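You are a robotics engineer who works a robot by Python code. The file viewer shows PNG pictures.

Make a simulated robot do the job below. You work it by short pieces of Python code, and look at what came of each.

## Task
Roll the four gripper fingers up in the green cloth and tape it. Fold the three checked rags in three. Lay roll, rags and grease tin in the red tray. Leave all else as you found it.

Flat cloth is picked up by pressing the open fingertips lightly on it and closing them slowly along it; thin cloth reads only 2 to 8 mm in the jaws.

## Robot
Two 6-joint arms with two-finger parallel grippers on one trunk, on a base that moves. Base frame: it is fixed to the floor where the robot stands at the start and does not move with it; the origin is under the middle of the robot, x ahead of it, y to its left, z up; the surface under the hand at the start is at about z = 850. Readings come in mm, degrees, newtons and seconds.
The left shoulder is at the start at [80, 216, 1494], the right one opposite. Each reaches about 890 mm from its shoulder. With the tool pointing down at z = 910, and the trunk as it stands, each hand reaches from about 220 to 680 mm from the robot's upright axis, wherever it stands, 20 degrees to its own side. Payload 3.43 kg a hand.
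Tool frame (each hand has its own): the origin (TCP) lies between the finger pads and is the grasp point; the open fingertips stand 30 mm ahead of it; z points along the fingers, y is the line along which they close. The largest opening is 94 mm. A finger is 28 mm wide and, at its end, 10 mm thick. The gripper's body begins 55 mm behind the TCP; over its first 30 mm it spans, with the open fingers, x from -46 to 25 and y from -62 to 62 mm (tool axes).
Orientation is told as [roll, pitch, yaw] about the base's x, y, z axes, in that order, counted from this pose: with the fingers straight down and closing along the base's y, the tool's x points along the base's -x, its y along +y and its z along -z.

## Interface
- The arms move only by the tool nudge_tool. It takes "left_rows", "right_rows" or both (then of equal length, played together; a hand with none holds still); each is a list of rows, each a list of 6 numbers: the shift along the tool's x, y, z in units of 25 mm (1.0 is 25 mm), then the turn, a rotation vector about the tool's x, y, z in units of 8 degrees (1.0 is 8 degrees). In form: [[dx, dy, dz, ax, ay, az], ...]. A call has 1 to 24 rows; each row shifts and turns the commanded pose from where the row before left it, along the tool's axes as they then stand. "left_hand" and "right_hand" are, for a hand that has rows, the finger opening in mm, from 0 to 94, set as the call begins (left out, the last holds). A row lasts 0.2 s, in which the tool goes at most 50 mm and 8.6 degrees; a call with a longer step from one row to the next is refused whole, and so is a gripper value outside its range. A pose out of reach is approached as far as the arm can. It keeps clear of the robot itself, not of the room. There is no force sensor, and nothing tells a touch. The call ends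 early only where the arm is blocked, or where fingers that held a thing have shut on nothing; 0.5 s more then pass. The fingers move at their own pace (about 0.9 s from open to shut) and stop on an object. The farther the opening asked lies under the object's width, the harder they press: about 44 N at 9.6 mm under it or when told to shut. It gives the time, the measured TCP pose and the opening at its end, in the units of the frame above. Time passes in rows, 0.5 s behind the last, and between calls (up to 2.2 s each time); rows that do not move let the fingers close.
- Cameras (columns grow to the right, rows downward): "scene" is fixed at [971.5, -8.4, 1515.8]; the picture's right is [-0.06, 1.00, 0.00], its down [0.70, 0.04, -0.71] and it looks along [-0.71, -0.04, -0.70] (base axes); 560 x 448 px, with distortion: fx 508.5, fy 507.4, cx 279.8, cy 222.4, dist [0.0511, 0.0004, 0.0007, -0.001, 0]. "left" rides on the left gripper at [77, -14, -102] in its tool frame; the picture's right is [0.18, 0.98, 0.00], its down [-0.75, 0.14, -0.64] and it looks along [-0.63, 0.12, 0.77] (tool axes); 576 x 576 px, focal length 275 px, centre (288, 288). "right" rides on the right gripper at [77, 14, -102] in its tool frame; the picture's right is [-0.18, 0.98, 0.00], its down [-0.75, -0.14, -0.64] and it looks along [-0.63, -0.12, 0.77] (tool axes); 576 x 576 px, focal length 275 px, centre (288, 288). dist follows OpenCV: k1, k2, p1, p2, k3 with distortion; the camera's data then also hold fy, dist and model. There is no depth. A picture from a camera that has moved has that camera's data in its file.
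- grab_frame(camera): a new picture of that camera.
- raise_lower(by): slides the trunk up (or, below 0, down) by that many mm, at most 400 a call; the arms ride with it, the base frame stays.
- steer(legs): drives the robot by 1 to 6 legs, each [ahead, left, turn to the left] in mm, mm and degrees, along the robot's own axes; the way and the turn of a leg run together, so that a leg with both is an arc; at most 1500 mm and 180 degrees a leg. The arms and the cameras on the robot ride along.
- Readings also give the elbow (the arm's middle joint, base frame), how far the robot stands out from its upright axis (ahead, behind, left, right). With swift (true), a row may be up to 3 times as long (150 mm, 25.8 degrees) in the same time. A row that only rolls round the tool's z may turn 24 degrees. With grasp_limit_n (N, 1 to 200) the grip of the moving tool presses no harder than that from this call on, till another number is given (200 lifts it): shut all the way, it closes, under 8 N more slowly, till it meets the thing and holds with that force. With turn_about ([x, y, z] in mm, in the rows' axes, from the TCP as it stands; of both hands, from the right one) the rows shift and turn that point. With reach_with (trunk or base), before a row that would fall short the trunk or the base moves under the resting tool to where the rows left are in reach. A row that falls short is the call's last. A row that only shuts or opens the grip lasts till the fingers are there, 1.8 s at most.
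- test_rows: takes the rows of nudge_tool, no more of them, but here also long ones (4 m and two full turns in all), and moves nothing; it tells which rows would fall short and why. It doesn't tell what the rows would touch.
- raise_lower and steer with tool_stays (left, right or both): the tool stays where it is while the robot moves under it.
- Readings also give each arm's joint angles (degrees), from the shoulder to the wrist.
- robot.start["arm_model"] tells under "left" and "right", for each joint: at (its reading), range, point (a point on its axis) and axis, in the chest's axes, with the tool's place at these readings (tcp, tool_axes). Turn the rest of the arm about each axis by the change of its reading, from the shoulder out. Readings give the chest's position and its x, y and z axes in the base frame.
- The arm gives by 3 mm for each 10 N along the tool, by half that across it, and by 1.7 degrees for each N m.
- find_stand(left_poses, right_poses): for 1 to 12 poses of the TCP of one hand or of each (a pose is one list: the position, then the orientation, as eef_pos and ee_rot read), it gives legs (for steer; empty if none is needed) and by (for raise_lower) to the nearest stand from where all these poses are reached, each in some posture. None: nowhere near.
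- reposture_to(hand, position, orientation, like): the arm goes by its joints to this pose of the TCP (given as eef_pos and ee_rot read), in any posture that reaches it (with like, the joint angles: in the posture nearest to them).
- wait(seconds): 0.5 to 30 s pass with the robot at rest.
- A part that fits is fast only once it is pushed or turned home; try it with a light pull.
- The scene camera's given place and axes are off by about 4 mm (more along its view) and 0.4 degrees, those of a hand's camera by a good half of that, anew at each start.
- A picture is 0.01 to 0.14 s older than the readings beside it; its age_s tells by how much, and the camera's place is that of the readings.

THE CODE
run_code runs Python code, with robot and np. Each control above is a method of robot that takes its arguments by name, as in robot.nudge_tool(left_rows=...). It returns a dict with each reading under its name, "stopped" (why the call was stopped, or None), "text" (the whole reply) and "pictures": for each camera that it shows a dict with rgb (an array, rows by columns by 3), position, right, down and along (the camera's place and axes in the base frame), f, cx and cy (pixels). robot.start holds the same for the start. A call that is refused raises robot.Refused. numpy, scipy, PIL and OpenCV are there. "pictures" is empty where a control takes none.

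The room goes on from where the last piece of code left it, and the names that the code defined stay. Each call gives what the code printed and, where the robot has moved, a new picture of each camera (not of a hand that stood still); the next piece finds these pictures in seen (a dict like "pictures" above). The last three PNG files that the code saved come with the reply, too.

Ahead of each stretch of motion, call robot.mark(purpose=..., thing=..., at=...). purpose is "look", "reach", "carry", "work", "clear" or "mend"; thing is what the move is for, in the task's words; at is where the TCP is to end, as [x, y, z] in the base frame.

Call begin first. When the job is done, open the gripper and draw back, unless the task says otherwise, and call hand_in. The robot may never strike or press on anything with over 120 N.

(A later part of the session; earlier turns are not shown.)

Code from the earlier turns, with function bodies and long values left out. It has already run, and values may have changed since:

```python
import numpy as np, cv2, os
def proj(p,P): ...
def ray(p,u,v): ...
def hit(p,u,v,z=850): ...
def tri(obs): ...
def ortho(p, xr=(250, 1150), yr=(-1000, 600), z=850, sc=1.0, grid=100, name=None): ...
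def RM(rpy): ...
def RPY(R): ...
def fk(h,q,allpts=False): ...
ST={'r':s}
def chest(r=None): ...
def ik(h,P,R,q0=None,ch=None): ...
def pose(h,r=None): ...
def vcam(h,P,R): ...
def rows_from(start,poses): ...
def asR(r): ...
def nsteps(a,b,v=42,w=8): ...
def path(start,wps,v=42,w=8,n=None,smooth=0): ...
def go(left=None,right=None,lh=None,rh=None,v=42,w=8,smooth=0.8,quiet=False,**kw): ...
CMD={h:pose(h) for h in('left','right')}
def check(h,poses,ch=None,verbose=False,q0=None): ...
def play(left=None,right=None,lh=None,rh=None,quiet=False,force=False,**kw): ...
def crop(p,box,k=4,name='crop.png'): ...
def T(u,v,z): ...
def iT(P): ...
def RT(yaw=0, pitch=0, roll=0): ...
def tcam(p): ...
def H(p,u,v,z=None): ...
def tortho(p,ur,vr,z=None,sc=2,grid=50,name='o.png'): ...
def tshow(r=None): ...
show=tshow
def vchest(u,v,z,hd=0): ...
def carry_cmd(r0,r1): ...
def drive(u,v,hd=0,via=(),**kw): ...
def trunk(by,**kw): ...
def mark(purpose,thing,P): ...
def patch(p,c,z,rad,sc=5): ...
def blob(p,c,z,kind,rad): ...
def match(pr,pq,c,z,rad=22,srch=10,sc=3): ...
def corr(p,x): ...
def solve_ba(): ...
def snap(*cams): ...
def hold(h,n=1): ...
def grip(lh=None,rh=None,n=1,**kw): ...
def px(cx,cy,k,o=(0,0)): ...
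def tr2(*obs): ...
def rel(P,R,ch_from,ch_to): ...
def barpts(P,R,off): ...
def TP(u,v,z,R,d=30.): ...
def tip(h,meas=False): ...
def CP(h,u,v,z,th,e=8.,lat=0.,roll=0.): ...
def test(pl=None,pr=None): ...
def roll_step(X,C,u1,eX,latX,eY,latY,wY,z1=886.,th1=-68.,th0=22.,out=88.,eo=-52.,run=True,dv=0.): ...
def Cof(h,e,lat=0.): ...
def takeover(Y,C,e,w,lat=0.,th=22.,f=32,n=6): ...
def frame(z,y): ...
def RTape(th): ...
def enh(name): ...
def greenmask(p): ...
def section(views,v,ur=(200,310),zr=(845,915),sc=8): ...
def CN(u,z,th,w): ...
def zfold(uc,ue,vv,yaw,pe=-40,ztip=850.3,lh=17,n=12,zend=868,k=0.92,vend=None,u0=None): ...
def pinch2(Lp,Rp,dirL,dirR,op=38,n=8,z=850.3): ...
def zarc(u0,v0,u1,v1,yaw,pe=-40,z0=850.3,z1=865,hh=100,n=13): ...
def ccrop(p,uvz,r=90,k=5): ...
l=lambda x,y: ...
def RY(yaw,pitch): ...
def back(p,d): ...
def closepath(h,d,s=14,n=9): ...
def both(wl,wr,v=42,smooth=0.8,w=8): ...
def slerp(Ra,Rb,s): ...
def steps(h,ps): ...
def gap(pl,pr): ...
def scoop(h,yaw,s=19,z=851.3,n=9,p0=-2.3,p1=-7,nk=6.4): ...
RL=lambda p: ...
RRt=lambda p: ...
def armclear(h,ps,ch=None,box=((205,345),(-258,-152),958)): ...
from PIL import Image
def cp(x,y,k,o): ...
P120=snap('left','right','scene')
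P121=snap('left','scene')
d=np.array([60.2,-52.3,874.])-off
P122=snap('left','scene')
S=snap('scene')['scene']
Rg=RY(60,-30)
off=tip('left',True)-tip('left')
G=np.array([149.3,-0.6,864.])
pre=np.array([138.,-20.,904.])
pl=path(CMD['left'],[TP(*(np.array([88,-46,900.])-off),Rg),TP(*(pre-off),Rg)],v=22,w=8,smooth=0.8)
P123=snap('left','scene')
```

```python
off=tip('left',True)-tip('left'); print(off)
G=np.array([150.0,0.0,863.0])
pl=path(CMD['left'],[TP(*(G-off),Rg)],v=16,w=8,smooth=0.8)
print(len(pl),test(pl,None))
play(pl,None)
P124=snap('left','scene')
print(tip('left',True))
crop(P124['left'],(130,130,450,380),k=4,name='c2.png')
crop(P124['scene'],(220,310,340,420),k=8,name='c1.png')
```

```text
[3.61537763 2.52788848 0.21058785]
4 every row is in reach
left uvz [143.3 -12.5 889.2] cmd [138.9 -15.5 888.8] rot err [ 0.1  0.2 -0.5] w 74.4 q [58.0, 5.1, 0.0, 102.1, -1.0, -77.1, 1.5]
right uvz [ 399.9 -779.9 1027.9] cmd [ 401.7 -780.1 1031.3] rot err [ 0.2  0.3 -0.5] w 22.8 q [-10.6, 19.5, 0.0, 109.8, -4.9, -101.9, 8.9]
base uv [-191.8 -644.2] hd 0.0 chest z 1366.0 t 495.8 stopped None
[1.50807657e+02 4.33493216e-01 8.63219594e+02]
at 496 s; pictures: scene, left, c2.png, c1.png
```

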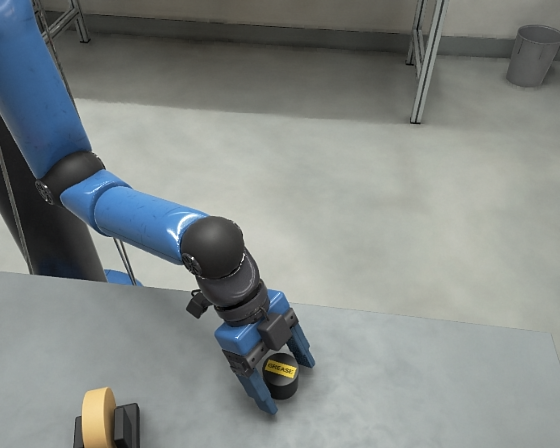

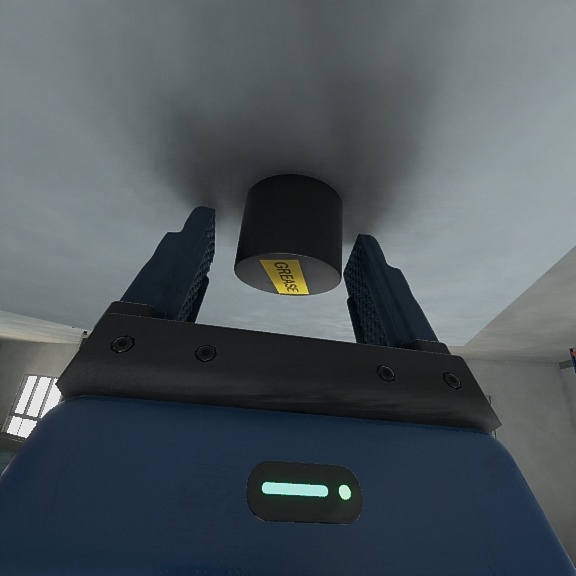

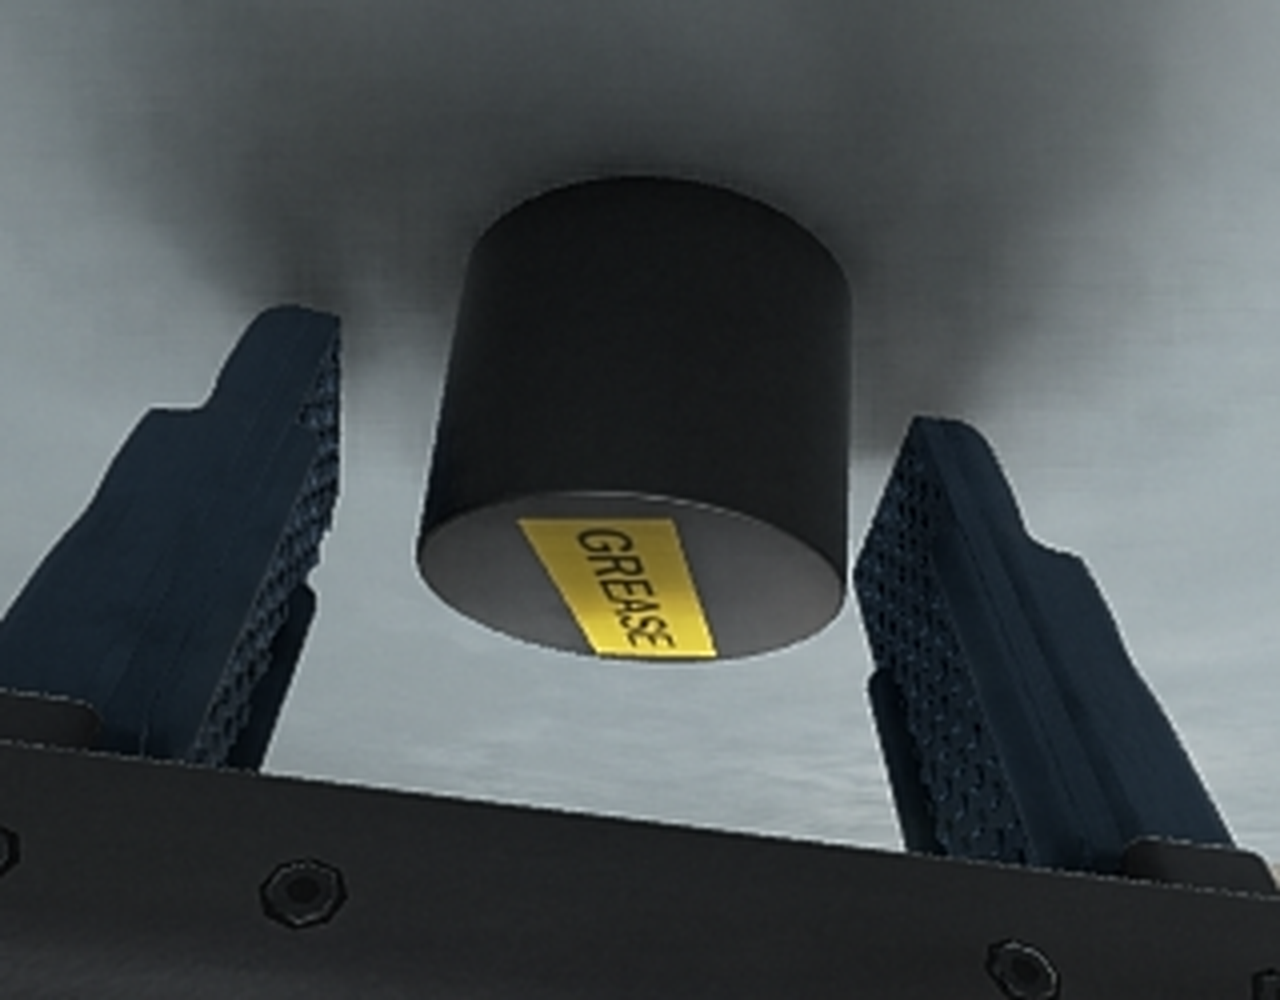

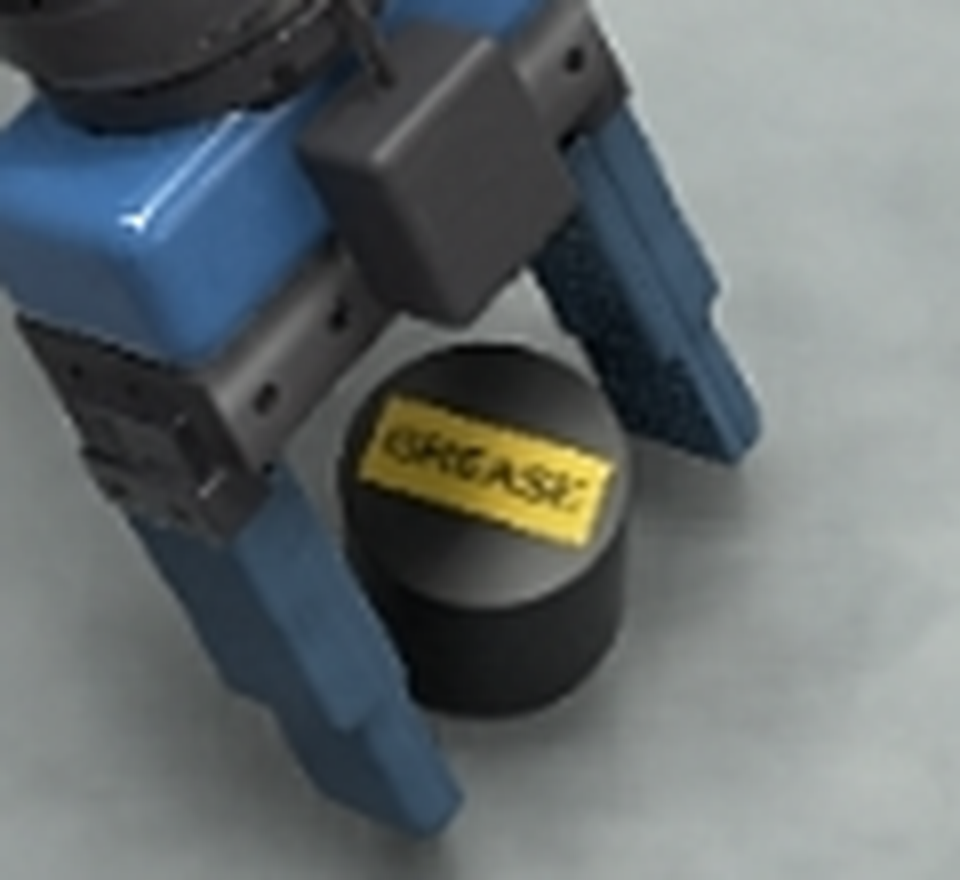

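```python
grip(lh=45,grasp_limit_n=15)
P125=snap('left','scene')
crop(P125['left'],(130,130,450,380),k=4,name='c2.png')
crop(P125['scene'],(220,310,340,420),k=8,name='c1.png')
```

```text
left uvz [143.3 -13.4 889.3] cmd [138.9 -15.5 888.8] rot err [ 0.1  0.2 -0.5] w 50.3 q [57.9, 5.1, 0.0, 102.1, -1.1, -77.2, 1.6]
right uvz [ 399.7 -780.2 1028. ] cmd [ 401.7 -780.1 1031.3] rot err [ 0.2  0.3 -0.5] w 22.8 q [-10.6, 19.5, 0.0, 109.8, -4.9, -101.9, 8.9]
base uv [-191.8 -644.2] hd 0.0 chest z 1366.0 t 498.2 stopped None
at 498 s; pictures: scene, left, c2.png, c1.png
```

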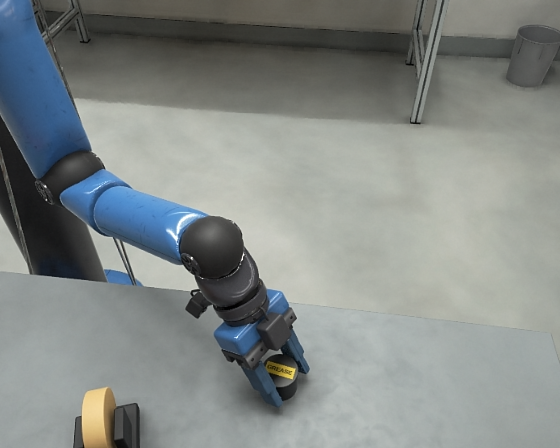

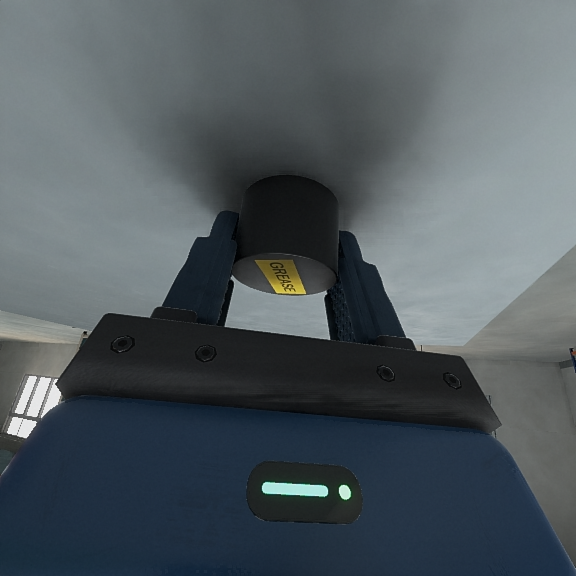

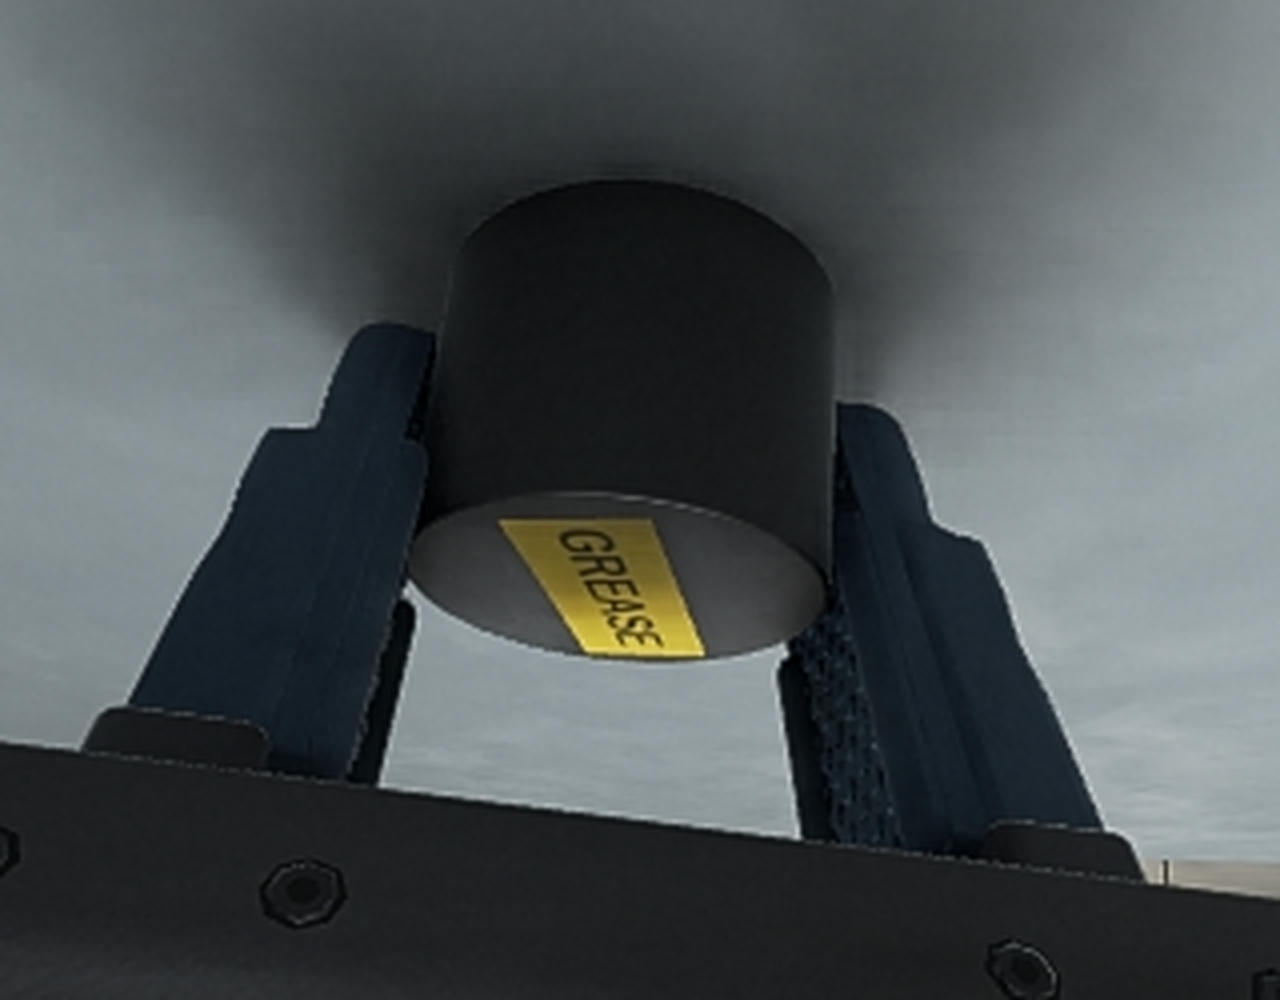

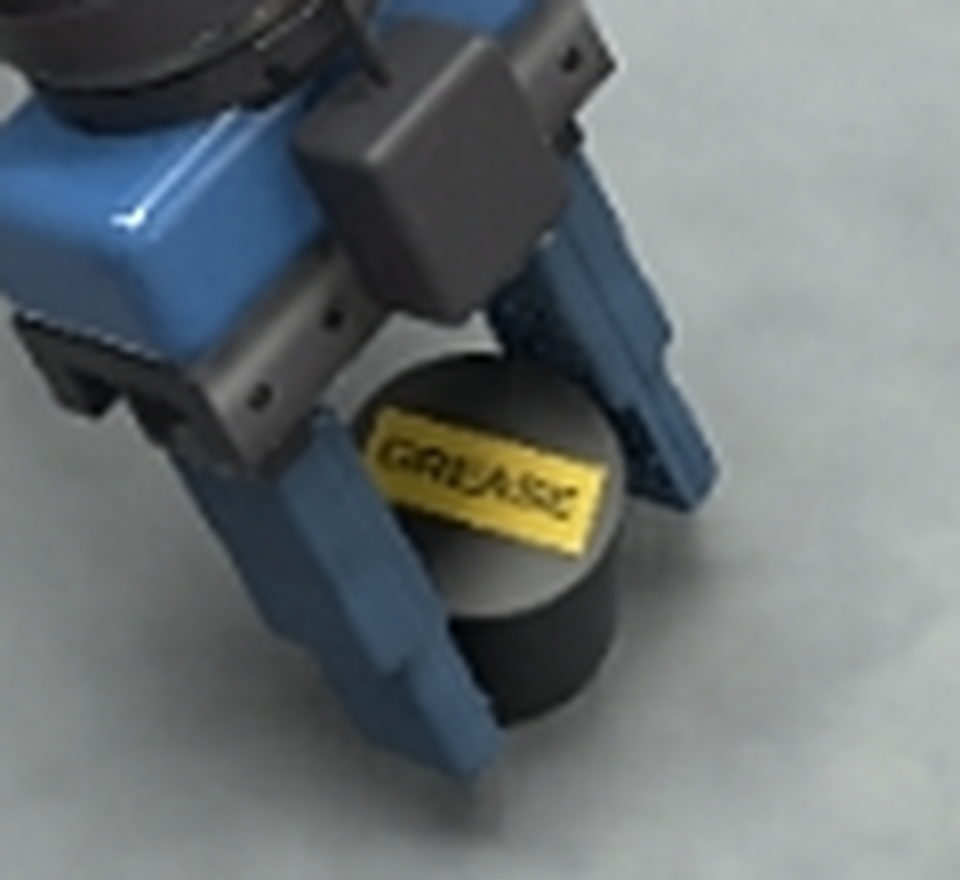

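```python
t0=tip('left'); print(t0, tip('left',True))
TINZ=tip('left',True)[2]-851
mark('carry','grease tin',TP(616,-465,867,RY(0,-30))[0])
pl=path(CMD['left'],[TP(t0[0]+2,t0[1],t0[2]+12,Rg),TP(t0[0]+12,t0[1]-2,t0[2]+32,RY(58,-30))],v=12,w=8,smooth=0.8)
play(pl,None)
P126=snap('left','scene')
crop(P126['left'],(130,130,450,380),k=4,name='c2.png')
```

```text
[146.38462237  -2.52788848 862.78941215] [ 1.50776999e+02 -4.71526164e-01  8.63319594e+02]
left uvz [155.  -15.5 920.9] cmd [150.4 -17.2 920.8] rot err [ 0.1  0.1 -0.6] w 50.2 q [56.9, 6.9, 0.0, 105.7, -0.4, -82.6, 0.5]
right uvz [ 399.9 -780.1 1027.9] cmd [ 401.7 -780.1 1031.3] rot err [ 0.2  0.3 -0.5] w 22.8 q [-10.6, 19.5, 0.0, 109.8, -5.0, -101.9, 8.9]
base uv [-191.8 -644.2] hd 0.0 chest z 1366.0 t 499.2 stopped None
at 499 s; pictures: scene, left, c2.png
```

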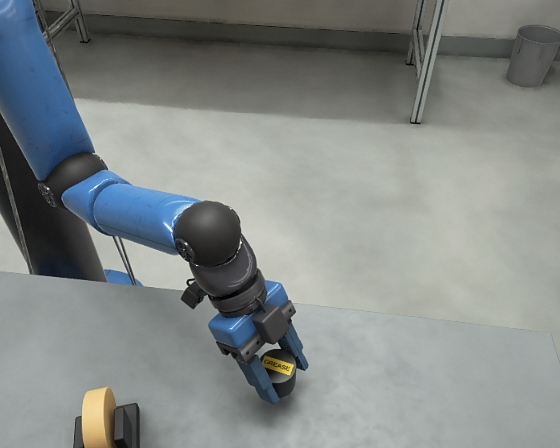

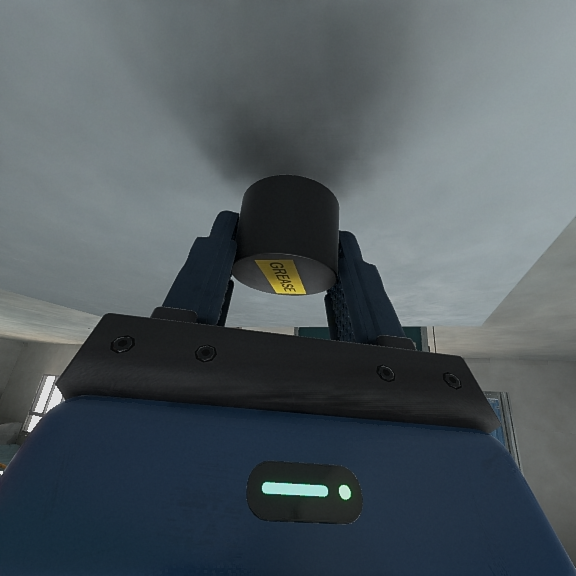

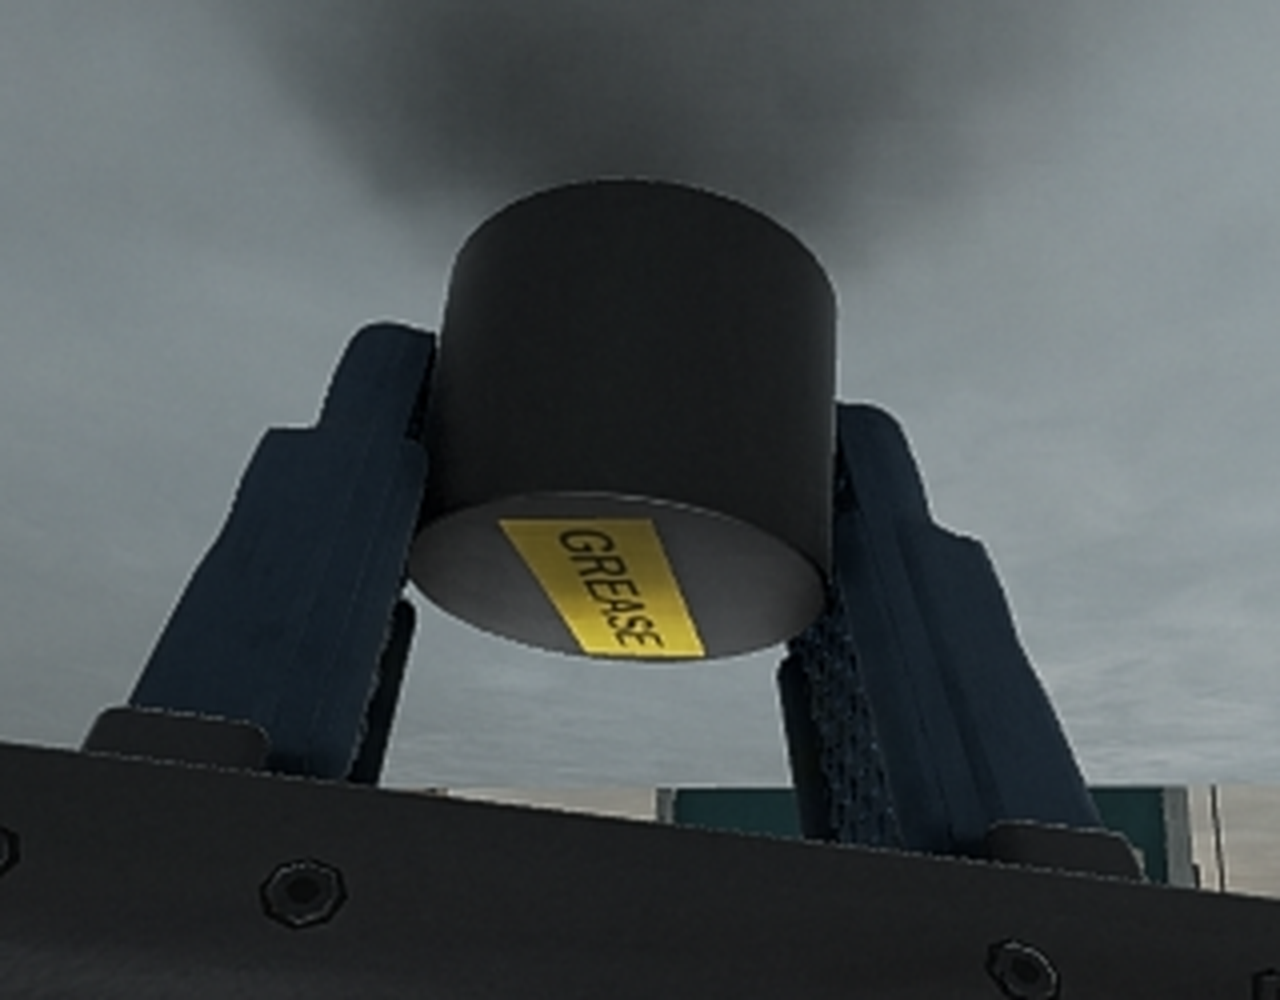

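```python
wl=[TP(235,-22,948,RY(50,-30)),TP(385,-90,975,RY(35,-30)),TP(520,-245,965,RY(17,-30)),TP(598,-420,940,RY(3,-30)),TP(617,-462,912,RY(0,-30))]
pl=path(CMD['left'],wl,v=36,w=8,smooth=0.8)
print(len(pl),test(pl,None),armclear('left',pl),check('left',pl))
print(gap(pl,[CMD['right']]*len(pl)))
print(check('left',[TP(619,-463,869,RY(0,-30))]))
print(test(pl+[TP(619,-463,869,RY(0,-30))],None))
```

```text
20 every row is in reach (105, array([ 203., -444., 1161.])) (0, np.float64(24.4), array([ -3.2,  48.5,   0. ,  41.3,  -2. , -59.9,   3.9]))
[654, 640, 624, 607, 590, 574, 559, 539, 516, 494, 473, 452, 431, 408, 384, 361, 339, 319, 304, 294]
(0, np.float64(19.7), array([ -3.3,  54.4,   0. ,  21.7,  -2.4, -46.1,   4.6]))
every row is in reach
at 499 s; pictures: scene
```

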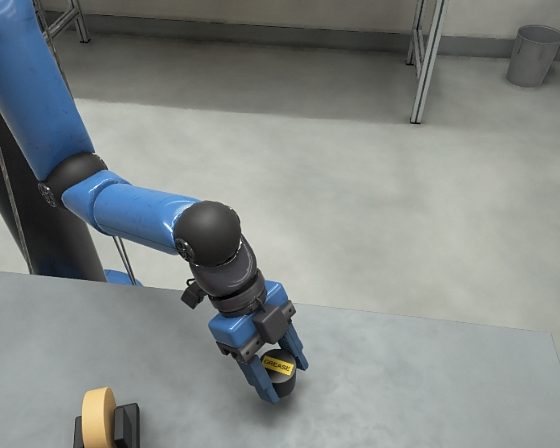

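```python
play(pl,None)
P127=snap('left','right')
print(tip('left'),tip('left',True))
Image.fromarray(P127['left']['rgb']).resize((1152,1152),Image.LANCZOS).save('left127.png')
tortho(P127['left'],(500,740),(-580,-350),z=859,sc=4,grid=20,name='o1.png')
```

```text
left uvz [ 601.2 -465.6  936.2] cmd [ 602. -462.  938.] rot err [ 0.3 -0.  -0.9] w 50.2 q [-3.5, 48.3, 0.0, 41.3, -2.0, -59.8, 3.3]
right uvz [ 399.8 -780.  1028. ] cmd [ 401.7 -780.1 1031.3] rot err [ 0.2  0.3 -0.5] w 22.8 q [-10.6, 19.5, 0.0, 109.8, -4.9, -101.9, 8.9]
base uv [-191.8 -644.2] hd 0.0 chest z 1366.0 t 503.8 stopped None
[ 617. -462.  912.] [ 616.19691927 -465.72776399  910.21987102]
at 504 s; pictures: scene, left, left127.png, o1.png
```

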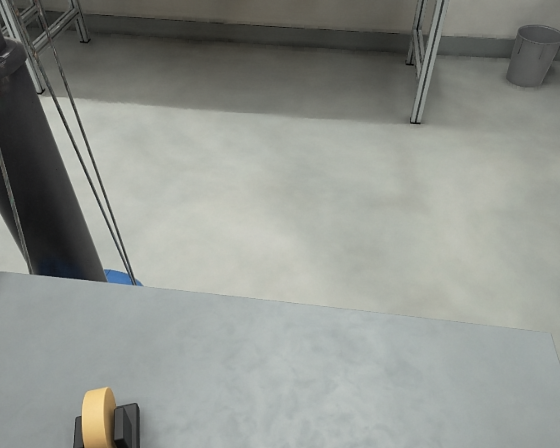

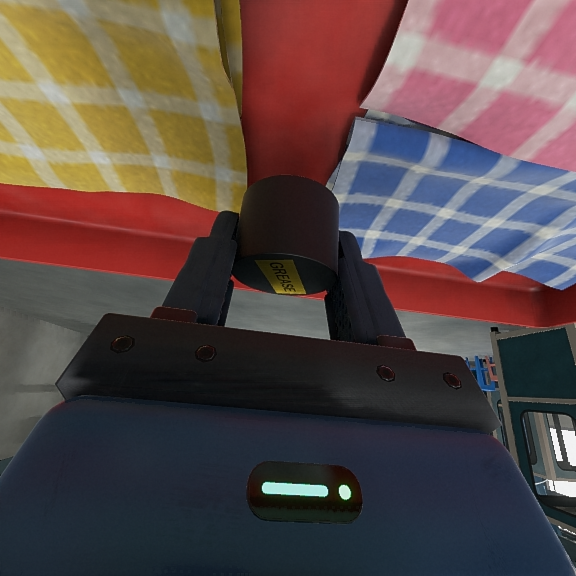

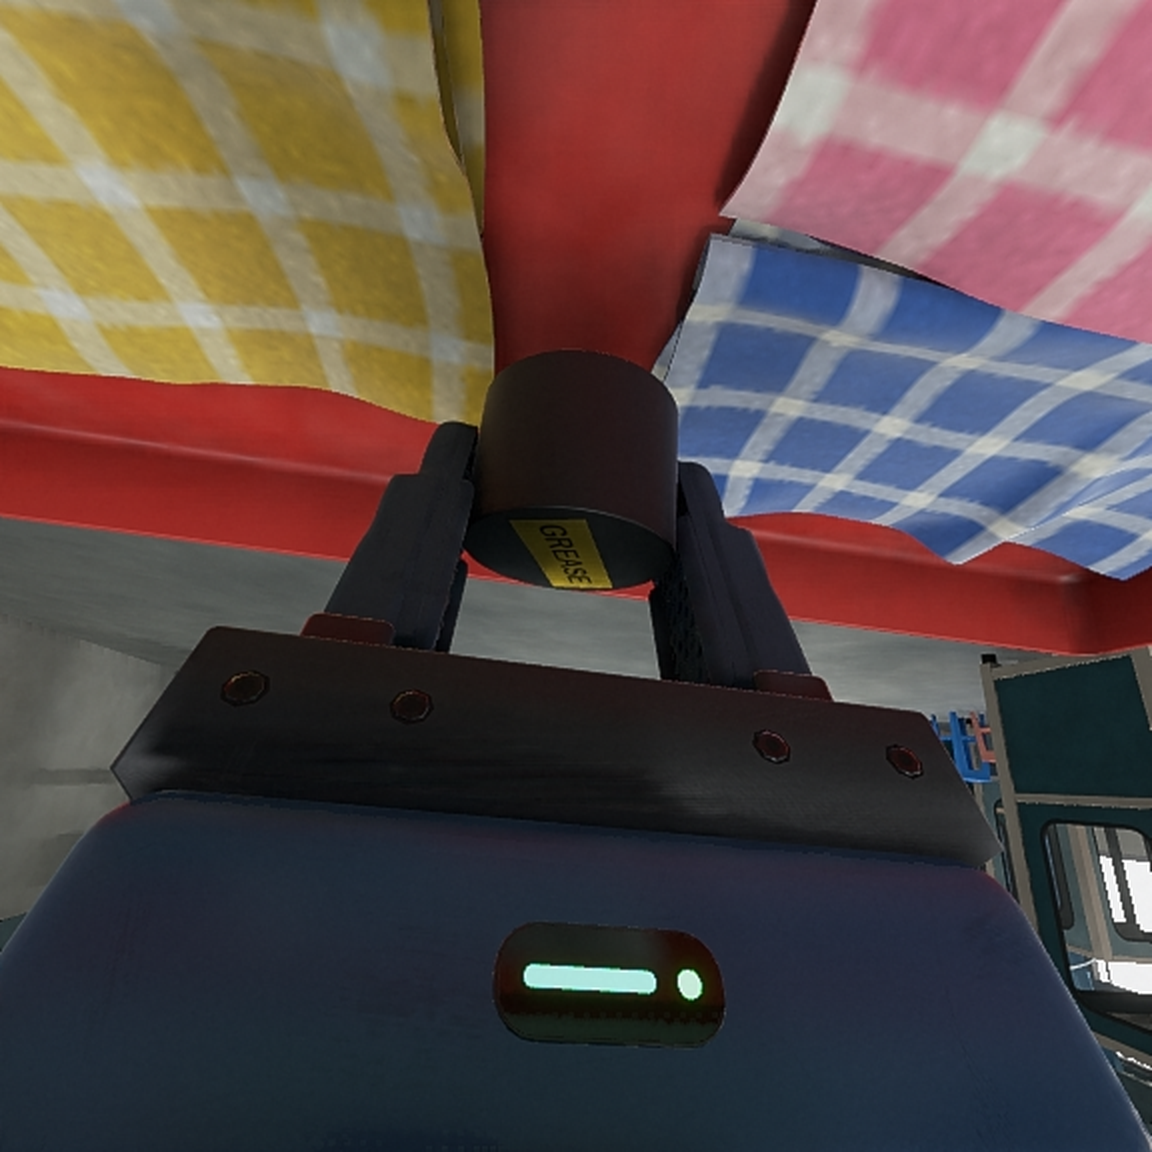

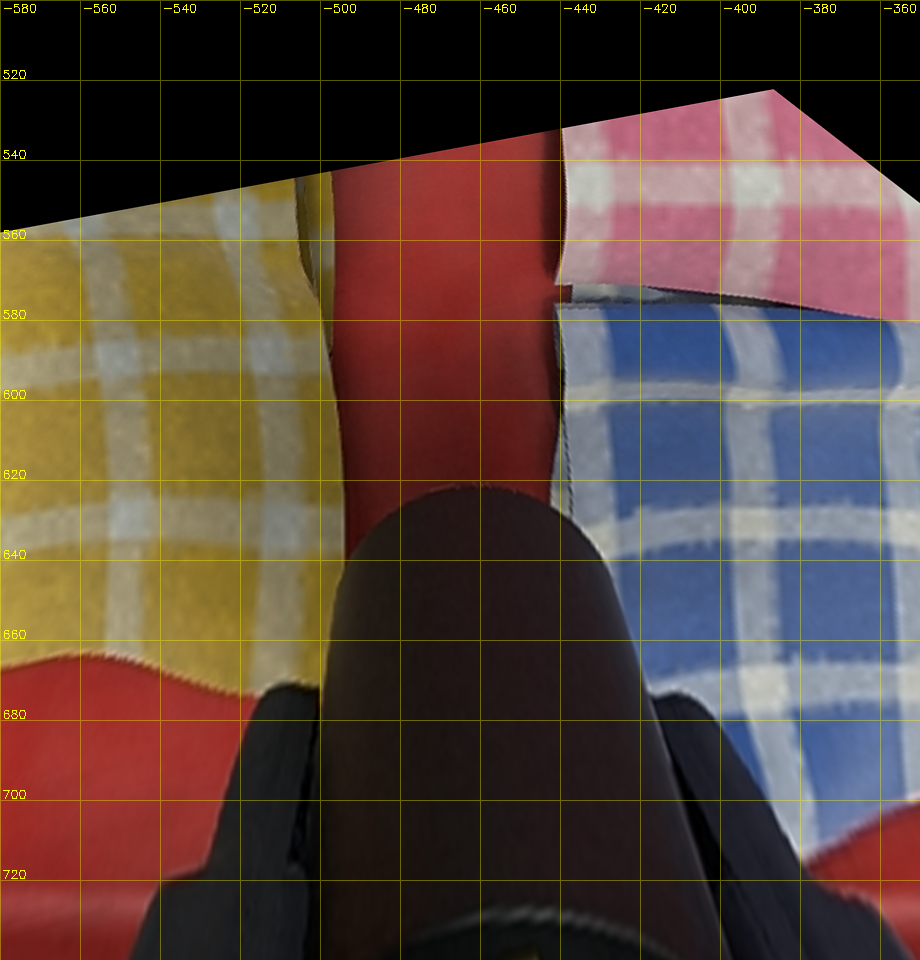

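```python
off=tip('left',True)-tip('left'); print(off,TINZ)
Rp=RY(0,-30)
A=np.array([616.,-468.4,890.]); B=np.array([616.,-468.4,855+TINZ])
pl=path(CMD['left'],[TP(*(A-off),Rp),TP(*(B-off),Rp)],v=9,w=8,smooth=0.5)
print(len(pl),test(pl,None))
play(pl,None)
P128=snap('left','right')
print(tip('left'),tip('left',True))
Image.fromarray(P128['left']['rgb']).resize((1152,1152),Image.LANCZOS).save('left128.png')
crop(P128['right'],(426,100,576,280),k=6,name='c1.png')
```

```text
[-0.80308073 -3.72776399 -1.78012898] 12.31959402432551
5 every row is in reach
left uvz [ 602.1 -467.1  894.2] cmd [ 601.8 -464.7  895.1] rot err [ 0.3 -0.1 -0.8] w 50.2 q [-3.6, 52.8, 0.0, 24.7, -2.4, -47.5, 4.0]
right uvz [ 399.9 -780.2 1027.9] cmd [ 401.7 -780.1 1031.3] rot err [ 0.2  0.3 -0.5] w 22.8 q [-10.6, 19.5, 0.0, 109.8, -5.0, -101.9, 8.9]
base uv [-191.7 -644.2] hd 0.0 chest z 1366.1 t 505.1 stopped None
[ 616.80308073 -464.67223601  869.09972301] [ 617.15506838 -467.13657725  868.24608988]
at 505 s; pictures: scene, left, left128.png, c1.png
```

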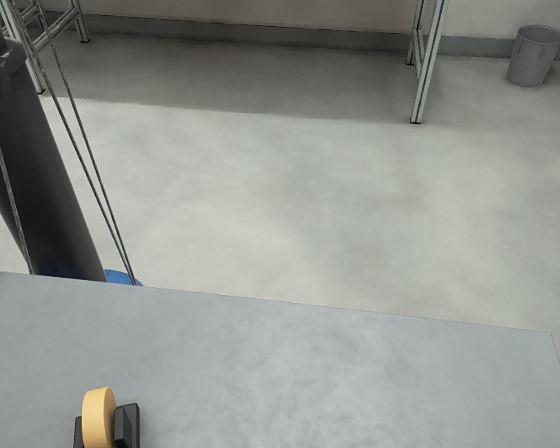

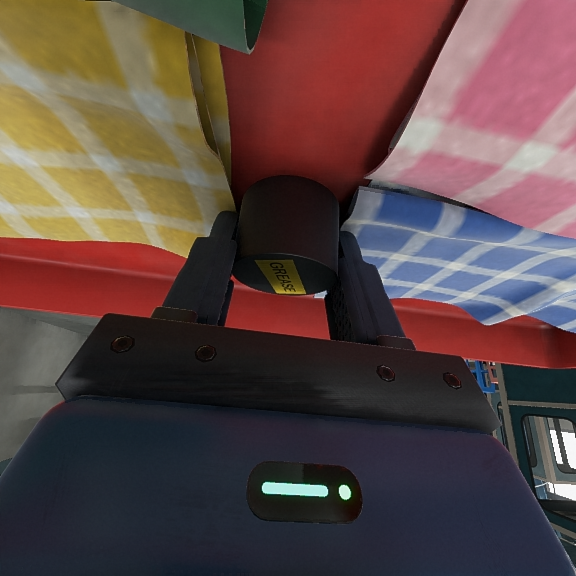

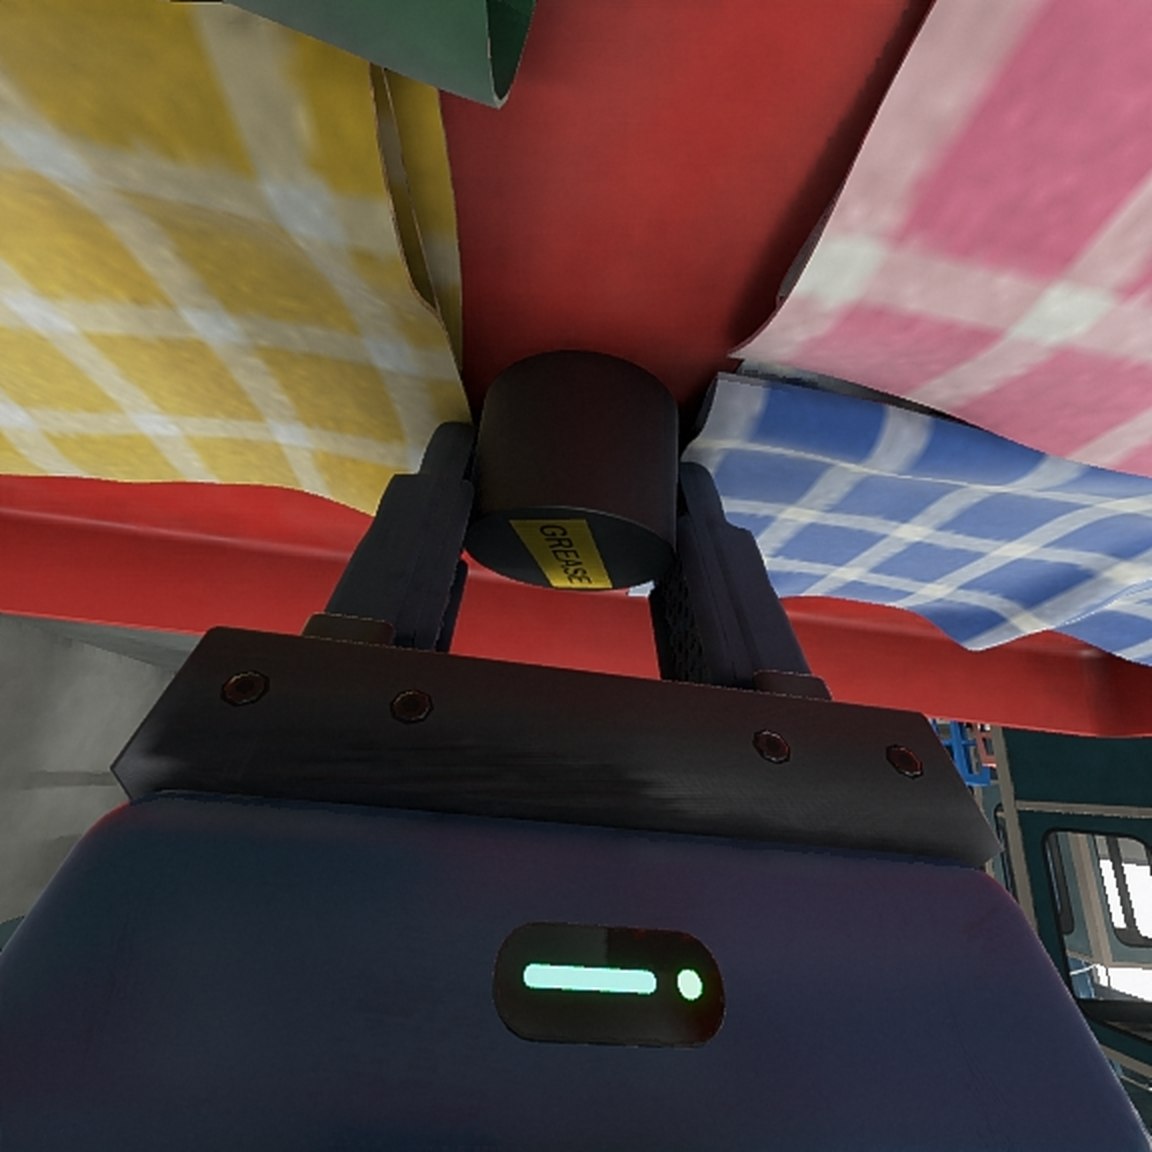

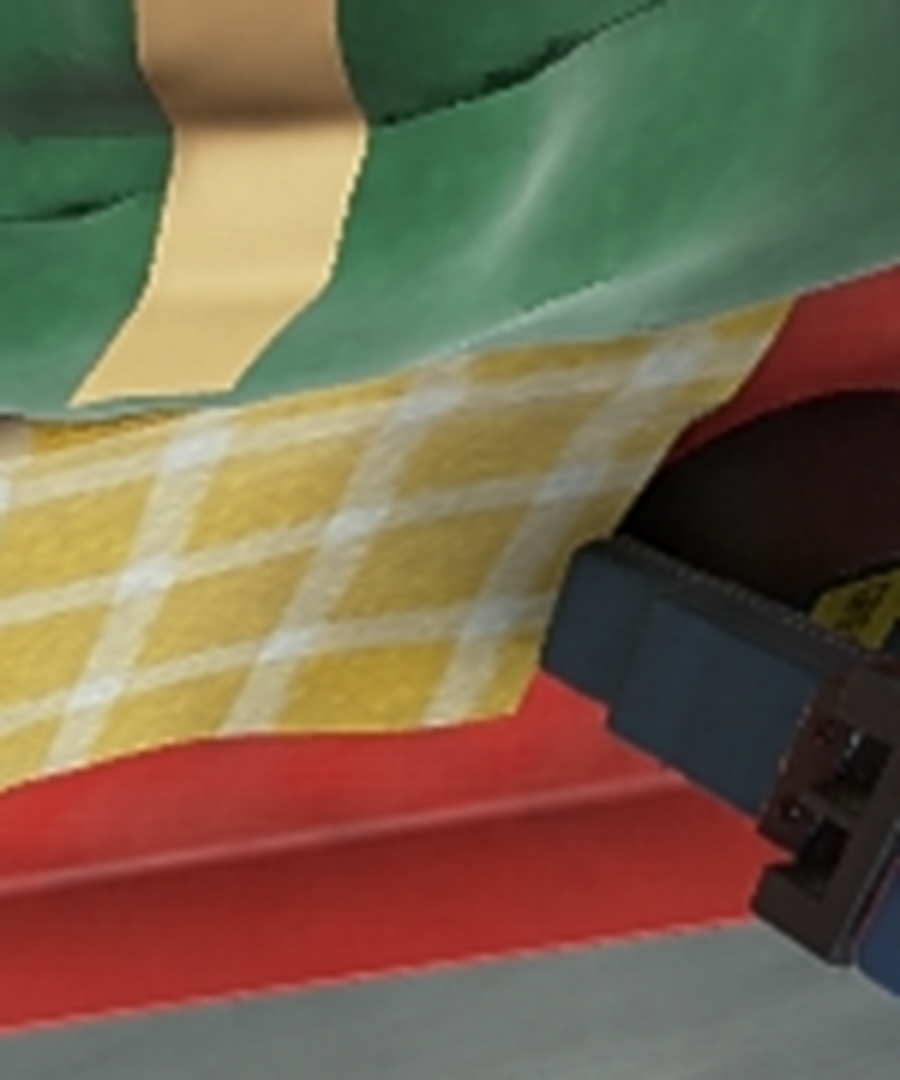

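```python
t0=tip('left')
p0=TP(t0[0],t0[1],t0[2]-1.2,Rp)
pl0=[p0,p0,p0]
p1=TP(t0[0]-2,t0[1],t0[2]+8,Rp); p2=TP(t0[0]-8,t0[1],t0[2]+26,Rp)
rest=path(p2,[TP(t0[0]-30,t0[1],935,Rp),TP(500,-462,1000,Rp),TP(370,-455,1030,RY(0,-28))],v=36,w=8,smooth=0.8)
pl=pl0+[p1,p2]+rest
tr_=tip('right')
prr=path(CMD['right'],[TP(350,-780,1025,RY(0,-28))],n=len(rest))
pr=[CMD['right']]*5+prr
print(len(pl),len(pr),test(pl,pr),check('left',pl),check('right',pr),armclear('left',pl),gap(pl,pr))
```

```text
13 13 every row is in reach (0, np.float64(5.1), array([  -4.3,   15.6,    0. ,  122.3,   -2.2, -109.9,    3.1])) (0, np.float64(4.9), array([ -12.5,   13.5,    0. ,  124.1,   -6.1, -110.1,    8.8])) (234, array([  30., -437., 1025.])) [292, 292, 292, 290, 287, 281, 269, 255, 242, 231, 223, 218, 215]
at 505 s; pictures: scene
```

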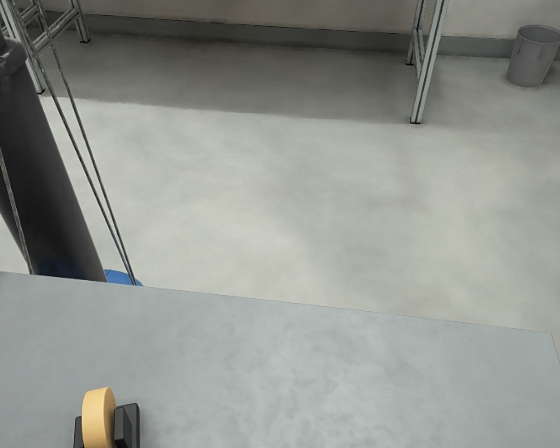

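```python
mark('clear','grease tin',pl[-1][0])
play(pl0[:2],None,lh=57,quiet=True)
print(ST['r']['left_grip_width'],tip('left',True))
assert ST['r']['left_grip_width']>54.5
play(pl[3:],pr[3:],rh=60)
P129=snap('left','right','scene')
for k in ('left','right'): Image.fromarray(P129[k]['rgb'][::-1,::-1]).resize((1152,1152),Image.LANCZOS).save(f'{k}129.png')
tortho(P129['left'],(400,750),(-800,-150),z=868,sc=2,grid=50,name='o1.png')
```

```text
57.2 [ 615.86728901 -467.93345796  865.91987102]
left uvz [ 354.7 -455.3 1054.9] cmd [ 355.9 -455.  1056.5] rot err [ 0.2 -0.  -0.9] w 57.2 q [-4.2, 15.3, 0.0, 122.3, -1.9, -109.7, 2.3]
right uvz [ 332.8 -780.6 1048.9] cmd [ 335.9 -780.  1051.5] rot err [ 0.3  0.2 -0.6] w 59.7 q [-12.5, 13.0, 0.0, 124.4, -6.1, -110.2, 9.5]
base uv [-191.8 -644.2] hd 0.0 chest z 1366.0 t 509.0 stopped None
at 509 s; pictures: scene, right, left, left129.png, right129.png, o1.png
```

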